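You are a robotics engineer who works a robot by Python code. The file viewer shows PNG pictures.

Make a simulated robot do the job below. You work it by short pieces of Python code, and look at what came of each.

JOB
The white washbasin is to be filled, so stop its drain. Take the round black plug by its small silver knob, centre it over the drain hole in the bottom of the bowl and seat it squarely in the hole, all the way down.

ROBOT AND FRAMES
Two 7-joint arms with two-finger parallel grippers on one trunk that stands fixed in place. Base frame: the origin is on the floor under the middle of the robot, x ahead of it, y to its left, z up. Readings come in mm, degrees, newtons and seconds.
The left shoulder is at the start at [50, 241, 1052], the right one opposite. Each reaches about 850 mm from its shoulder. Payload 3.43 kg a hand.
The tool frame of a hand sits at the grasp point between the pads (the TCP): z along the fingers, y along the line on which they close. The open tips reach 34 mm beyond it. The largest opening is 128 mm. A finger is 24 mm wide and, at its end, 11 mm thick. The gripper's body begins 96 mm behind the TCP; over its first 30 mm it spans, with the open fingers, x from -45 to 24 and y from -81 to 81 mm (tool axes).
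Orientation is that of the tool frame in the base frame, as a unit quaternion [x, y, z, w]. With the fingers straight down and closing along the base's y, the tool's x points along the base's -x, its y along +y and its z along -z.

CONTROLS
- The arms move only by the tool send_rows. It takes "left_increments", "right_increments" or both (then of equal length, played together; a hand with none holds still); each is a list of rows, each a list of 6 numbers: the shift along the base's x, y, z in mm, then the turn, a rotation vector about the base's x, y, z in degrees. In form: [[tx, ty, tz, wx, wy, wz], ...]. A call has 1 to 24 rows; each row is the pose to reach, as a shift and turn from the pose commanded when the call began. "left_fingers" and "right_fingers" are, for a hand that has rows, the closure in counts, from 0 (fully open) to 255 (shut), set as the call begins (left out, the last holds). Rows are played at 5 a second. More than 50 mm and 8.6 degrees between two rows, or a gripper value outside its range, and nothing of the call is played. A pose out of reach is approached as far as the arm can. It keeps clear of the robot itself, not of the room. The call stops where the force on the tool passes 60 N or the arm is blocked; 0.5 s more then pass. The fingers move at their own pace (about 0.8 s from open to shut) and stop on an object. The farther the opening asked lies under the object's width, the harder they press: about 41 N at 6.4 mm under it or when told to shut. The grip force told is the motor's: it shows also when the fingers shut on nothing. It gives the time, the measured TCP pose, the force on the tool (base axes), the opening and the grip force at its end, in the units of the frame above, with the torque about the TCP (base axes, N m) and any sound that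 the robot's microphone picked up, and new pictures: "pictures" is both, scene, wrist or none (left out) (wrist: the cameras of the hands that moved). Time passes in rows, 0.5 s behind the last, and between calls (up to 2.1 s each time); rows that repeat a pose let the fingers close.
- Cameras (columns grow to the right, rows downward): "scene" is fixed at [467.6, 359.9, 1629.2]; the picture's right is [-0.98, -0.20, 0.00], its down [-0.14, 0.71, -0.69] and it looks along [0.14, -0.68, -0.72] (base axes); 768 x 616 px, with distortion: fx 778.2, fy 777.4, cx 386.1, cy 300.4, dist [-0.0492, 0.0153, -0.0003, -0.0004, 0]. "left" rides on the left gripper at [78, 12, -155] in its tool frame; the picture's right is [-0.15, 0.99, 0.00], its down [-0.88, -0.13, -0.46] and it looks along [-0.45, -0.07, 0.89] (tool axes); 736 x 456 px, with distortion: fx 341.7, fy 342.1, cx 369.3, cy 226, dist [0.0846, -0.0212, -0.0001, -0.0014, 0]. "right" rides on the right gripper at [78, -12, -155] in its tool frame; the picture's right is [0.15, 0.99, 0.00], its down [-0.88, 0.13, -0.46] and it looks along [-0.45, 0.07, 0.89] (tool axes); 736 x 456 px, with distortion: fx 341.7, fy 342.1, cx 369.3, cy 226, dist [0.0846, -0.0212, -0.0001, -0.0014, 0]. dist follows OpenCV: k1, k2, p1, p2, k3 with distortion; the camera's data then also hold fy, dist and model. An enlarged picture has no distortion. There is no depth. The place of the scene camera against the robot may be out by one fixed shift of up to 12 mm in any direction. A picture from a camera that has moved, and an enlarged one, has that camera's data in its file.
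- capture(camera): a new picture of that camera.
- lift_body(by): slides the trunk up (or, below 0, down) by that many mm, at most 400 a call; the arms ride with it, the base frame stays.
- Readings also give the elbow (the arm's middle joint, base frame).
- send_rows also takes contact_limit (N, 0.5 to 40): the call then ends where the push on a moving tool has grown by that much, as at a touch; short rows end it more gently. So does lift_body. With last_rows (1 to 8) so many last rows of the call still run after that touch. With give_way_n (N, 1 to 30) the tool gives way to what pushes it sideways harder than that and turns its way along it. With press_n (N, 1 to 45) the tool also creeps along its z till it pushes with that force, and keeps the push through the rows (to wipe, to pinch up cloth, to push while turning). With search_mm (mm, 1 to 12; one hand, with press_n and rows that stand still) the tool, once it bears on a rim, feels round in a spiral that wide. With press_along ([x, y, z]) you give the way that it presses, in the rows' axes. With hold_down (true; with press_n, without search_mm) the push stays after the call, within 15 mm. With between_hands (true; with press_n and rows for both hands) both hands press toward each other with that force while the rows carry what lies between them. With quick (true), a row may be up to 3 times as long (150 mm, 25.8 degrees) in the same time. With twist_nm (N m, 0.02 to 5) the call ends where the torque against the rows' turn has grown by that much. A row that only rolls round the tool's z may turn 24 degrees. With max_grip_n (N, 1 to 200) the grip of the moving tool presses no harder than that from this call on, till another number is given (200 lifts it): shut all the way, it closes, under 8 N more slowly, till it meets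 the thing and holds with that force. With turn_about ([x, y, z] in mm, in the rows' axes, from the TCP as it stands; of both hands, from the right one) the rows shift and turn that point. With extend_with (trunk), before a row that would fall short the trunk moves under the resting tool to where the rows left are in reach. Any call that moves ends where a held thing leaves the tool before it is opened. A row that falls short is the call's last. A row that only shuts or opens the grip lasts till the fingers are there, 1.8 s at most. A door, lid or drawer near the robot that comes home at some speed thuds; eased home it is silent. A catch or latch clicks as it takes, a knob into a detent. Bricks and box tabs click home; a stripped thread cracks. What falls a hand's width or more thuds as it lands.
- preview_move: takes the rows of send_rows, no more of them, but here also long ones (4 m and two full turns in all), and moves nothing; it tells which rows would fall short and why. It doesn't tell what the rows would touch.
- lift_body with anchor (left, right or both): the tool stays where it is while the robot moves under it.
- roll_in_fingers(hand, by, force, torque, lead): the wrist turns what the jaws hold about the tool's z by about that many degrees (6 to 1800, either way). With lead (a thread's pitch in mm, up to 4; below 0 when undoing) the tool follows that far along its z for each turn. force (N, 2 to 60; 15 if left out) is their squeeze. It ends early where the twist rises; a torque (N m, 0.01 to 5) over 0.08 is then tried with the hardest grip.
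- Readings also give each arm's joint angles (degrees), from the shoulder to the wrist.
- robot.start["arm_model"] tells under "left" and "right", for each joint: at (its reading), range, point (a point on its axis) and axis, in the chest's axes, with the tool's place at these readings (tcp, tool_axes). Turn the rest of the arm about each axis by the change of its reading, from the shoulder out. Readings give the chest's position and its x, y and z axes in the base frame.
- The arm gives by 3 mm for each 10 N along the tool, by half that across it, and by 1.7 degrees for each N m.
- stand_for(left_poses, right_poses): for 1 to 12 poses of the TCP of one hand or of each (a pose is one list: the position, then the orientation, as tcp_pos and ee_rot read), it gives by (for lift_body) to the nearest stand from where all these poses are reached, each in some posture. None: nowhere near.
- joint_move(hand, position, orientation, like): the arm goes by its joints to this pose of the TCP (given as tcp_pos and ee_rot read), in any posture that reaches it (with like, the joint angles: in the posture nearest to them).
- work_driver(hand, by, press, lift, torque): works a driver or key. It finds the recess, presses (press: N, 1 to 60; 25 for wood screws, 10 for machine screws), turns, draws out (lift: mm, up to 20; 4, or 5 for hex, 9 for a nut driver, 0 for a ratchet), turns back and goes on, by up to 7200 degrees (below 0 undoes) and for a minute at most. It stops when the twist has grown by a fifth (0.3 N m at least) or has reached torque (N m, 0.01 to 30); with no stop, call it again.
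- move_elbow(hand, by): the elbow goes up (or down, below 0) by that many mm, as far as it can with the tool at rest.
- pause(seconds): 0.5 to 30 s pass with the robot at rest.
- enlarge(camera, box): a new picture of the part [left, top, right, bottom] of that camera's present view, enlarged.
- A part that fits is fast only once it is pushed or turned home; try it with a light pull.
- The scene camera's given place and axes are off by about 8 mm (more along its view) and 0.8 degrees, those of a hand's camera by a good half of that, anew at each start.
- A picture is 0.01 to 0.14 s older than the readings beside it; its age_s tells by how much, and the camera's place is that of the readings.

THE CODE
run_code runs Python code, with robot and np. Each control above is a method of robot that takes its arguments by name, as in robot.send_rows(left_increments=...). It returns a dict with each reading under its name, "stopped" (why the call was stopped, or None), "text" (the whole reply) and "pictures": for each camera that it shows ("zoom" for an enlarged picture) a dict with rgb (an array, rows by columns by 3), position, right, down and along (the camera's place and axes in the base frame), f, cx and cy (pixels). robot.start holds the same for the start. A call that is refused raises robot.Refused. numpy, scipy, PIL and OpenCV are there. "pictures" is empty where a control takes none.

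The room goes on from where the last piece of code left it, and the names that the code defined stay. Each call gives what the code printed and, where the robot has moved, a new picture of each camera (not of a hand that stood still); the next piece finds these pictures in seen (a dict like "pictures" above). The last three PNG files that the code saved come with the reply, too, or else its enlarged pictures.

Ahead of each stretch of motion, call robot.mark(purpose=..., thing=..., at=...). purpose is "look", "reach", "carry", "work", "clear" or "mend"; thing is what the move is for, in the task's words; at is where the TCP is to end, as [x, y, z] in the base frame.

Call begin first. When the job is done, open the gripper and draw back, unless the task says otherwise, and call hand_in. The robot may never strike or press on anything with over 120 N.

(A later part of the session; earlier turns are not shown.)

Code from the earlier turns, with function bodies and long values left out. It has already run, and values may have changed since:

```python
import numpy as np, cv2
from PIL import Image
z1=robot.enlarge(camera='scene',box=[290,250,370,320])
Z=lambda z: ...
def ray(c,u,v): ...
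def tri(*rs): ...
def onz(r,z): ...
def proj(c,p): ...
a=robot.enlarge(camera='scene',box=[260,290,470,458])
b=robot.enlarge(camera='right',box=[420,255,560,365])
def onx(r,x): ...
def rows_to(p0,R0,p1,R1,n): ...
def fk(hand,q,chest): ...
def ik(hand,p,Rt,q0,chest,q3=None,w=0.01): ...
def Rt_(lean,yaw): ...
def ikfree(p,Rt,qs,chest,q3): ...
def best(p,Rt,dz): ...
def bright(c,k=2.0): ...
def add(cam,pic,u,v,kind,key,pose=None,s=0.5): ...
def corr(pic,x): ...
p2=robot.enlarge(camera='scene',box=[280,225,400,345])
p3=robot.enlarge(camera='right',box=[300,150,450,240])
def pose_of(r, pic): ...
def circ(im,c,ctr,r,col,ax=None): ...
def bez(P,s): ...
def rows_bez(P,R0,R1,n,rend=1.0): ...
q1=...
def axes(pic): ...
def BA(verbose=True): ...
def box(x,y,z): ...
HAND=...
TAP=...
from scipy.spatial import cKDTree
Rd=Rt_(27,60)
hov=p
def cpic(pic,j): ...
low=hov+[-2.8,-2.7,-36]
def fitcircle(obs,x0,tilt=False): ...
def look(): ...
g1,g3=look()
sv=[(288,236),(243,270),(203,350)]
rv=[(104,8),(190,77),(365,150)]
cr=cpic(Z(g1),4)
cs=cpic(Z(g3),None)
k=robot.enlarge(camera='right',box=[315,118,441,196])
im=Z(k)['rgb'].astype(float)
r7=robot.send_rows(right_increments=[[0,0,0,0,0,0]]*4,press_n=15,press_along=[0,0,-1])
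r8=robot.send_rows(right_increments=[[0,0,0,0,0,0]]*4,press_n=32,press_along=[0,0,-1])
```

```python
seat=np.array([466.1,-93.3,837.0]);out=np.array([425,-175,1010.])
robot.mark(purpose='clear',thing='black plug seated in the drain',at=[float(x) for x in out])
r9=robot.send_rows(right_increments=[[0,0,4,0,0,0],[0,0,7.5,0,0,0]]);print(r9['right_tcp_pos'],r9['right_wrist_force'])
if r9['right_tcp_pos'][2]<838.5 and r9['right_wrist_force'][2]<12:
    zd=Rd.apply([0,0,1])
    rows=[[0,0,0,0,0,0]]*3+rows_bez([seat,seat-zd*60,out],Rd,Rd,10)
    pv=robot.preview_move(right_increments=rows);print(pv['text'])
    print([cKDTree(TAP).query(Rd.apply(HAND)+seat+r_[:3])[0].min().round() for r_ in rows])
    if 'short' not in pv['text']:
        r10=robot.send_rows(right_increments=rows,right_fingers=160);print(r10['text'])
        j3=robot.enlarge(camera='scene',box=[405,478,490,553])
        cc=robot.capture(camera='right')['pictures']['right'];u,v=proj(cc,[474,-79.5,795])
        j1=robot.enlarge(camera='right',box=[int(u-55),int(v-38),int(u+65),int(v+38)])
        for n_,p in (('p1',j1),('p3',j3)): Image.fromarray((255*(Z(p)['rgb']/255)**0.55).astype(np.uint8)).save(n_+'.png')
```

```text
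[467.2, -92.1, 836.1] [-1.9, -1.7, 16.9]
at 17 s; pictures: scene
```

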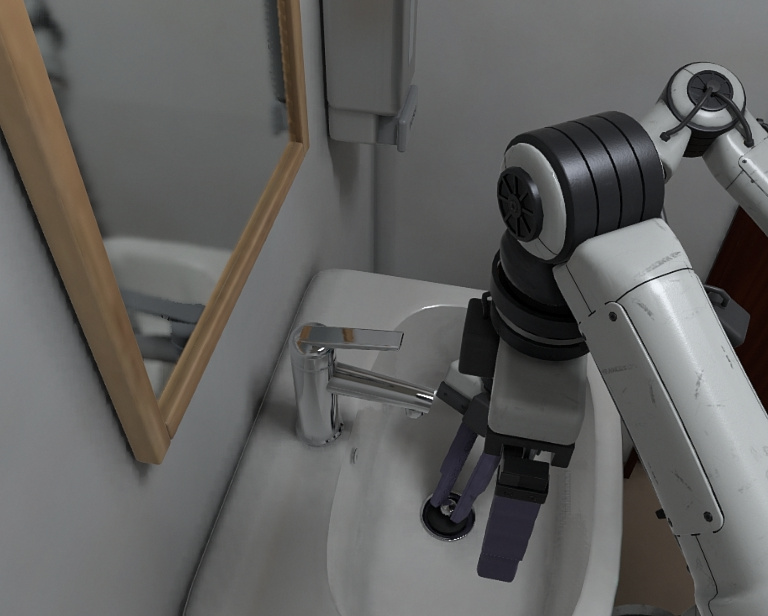

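```python
zd=Rd.apply([0,0,1])
rows=[[0,0,7,0,0,0]]*3+[[r_[0],r_[1],r_[2]+7,0,0,0] for r_ in rows_bez([seat,seat-zd*60,out],Rd,Rd,10)]
pv=robot.preview_move(right_increments=rows);print(pv['text'])
cl=[cKDTree(TAP).query(Rd.apply(HAND)+seat+r_[:3])[0].min().round() for r_ in rows];print(cl)
if 'short' not in pv['text'] and min(cl)>15:
    robot.mark(purpose='clear',thing='black plug seated in the drain',at=[float(x) for x in out])
    r10=robot.send_rows(right_increments=rows,right_fingers=160);print(r10['text'])
    j3=robot.enlarge(camera='scene',box=[405,478,490,553])
    cc=robot.capture(camera='right')['pictures']['right'];u,v=proj(cc,[474,-79.5,795])
    j1=robot.enlarge(camera='right',box=[int(u-55),int(v-38),int(u+65),int(v+38)])
    for n_,p in (('p1',j1),('p3',j3)): Image.fromarray((255*(Z(p)['rgb']/255)**0.55).astype(np.uint8)).save(n_+'.png')
```

```text
every row is in reach
[np.float64(34.0), np.float64(34.0), np.float64(34.0), np.float64(34.0), np.float64(35.0), np.float64(42.0), np.float64(52.0), np.float64(65.0), np.float64(68.0), np.float64(68.0), np.float64(72.0), np.float64(81.0), np.float64(84.0)]
time: 20.3
left_tcp_pos: [435.2, 73.6, 1176.0]
left_ee_rot: [0.0, 1.0, 0.0, 0.0]
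left_wrist_force: [-0.3, 0.0, 0.3]
left_moment: [0.0, 0.0, 0.01]
left_width: 128.1
left_grasp_force: 0.1
left_joint angles: [136.0, 11.1, -95.8, 58.6, -51.2, 115.1, -125.9]
left_elbow: [267.7, 281.8, 1275.0]
right_tcp_pos: [425.2, -174.7, 1006.8]
right_ee_rot: [-0.486, 0.842, 0.115, 0.204]
right_wrist_force: [-0.3, 1.2, 0.4]
right_moment: [0.02, -0.01, -0.02]
right_width: 48.0
right_grasp_force: 0.1
right_joint angles: [-40.0, 122.5, 62.3, 115.2, 122.9, -67.4, -8.4]
right_elbow: [171.9, -493.0, 1185.6]
right joints allow a turn about the tool's z of: [210.0, -170.0]
trunk travel left (down, up): [-224.0, 177.0]
chest position: [-0.7, -0.7, 1053.3]
chest axes: [[1.0, 0.0, 0.0], [0.0, 1.0, 0.0], [0.0, 0.0, 1.0]]
at 20 s; pictures: scene, right, p1.png, p3.png
```

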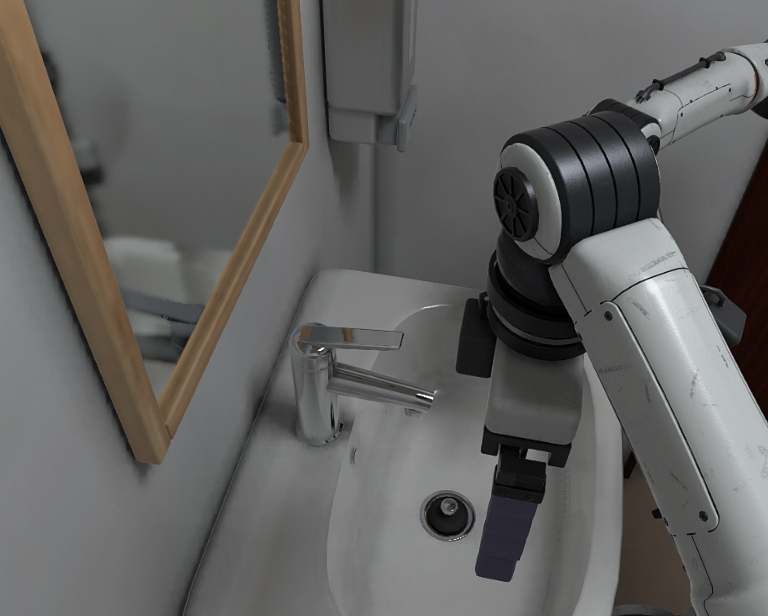

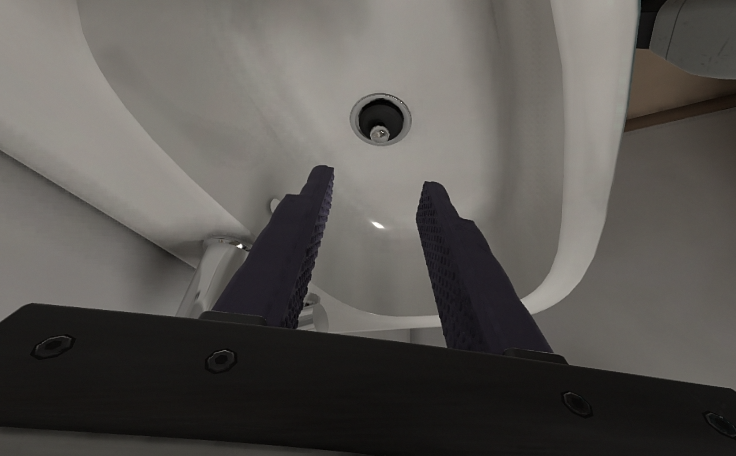

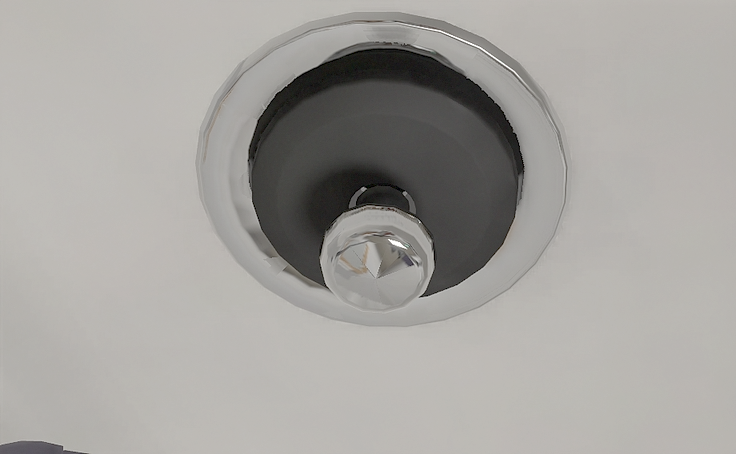

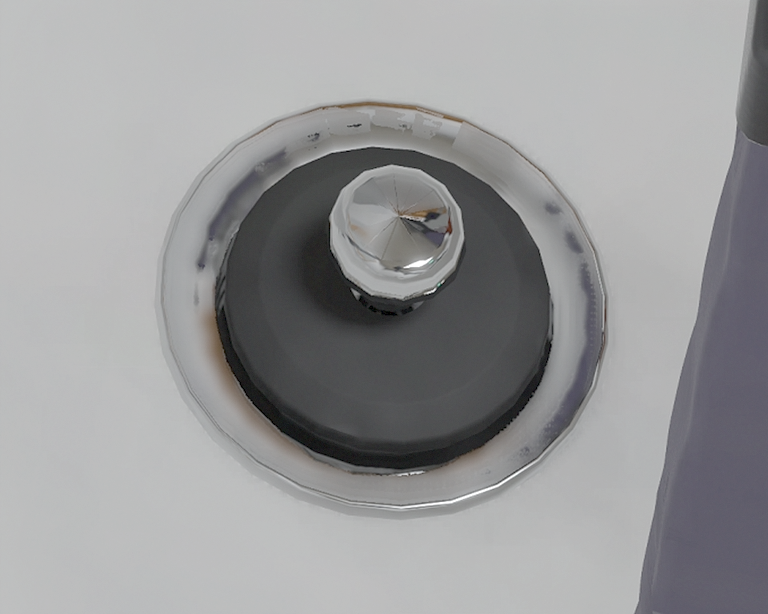

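Request:
hand_in()

```text
Handed in.
```

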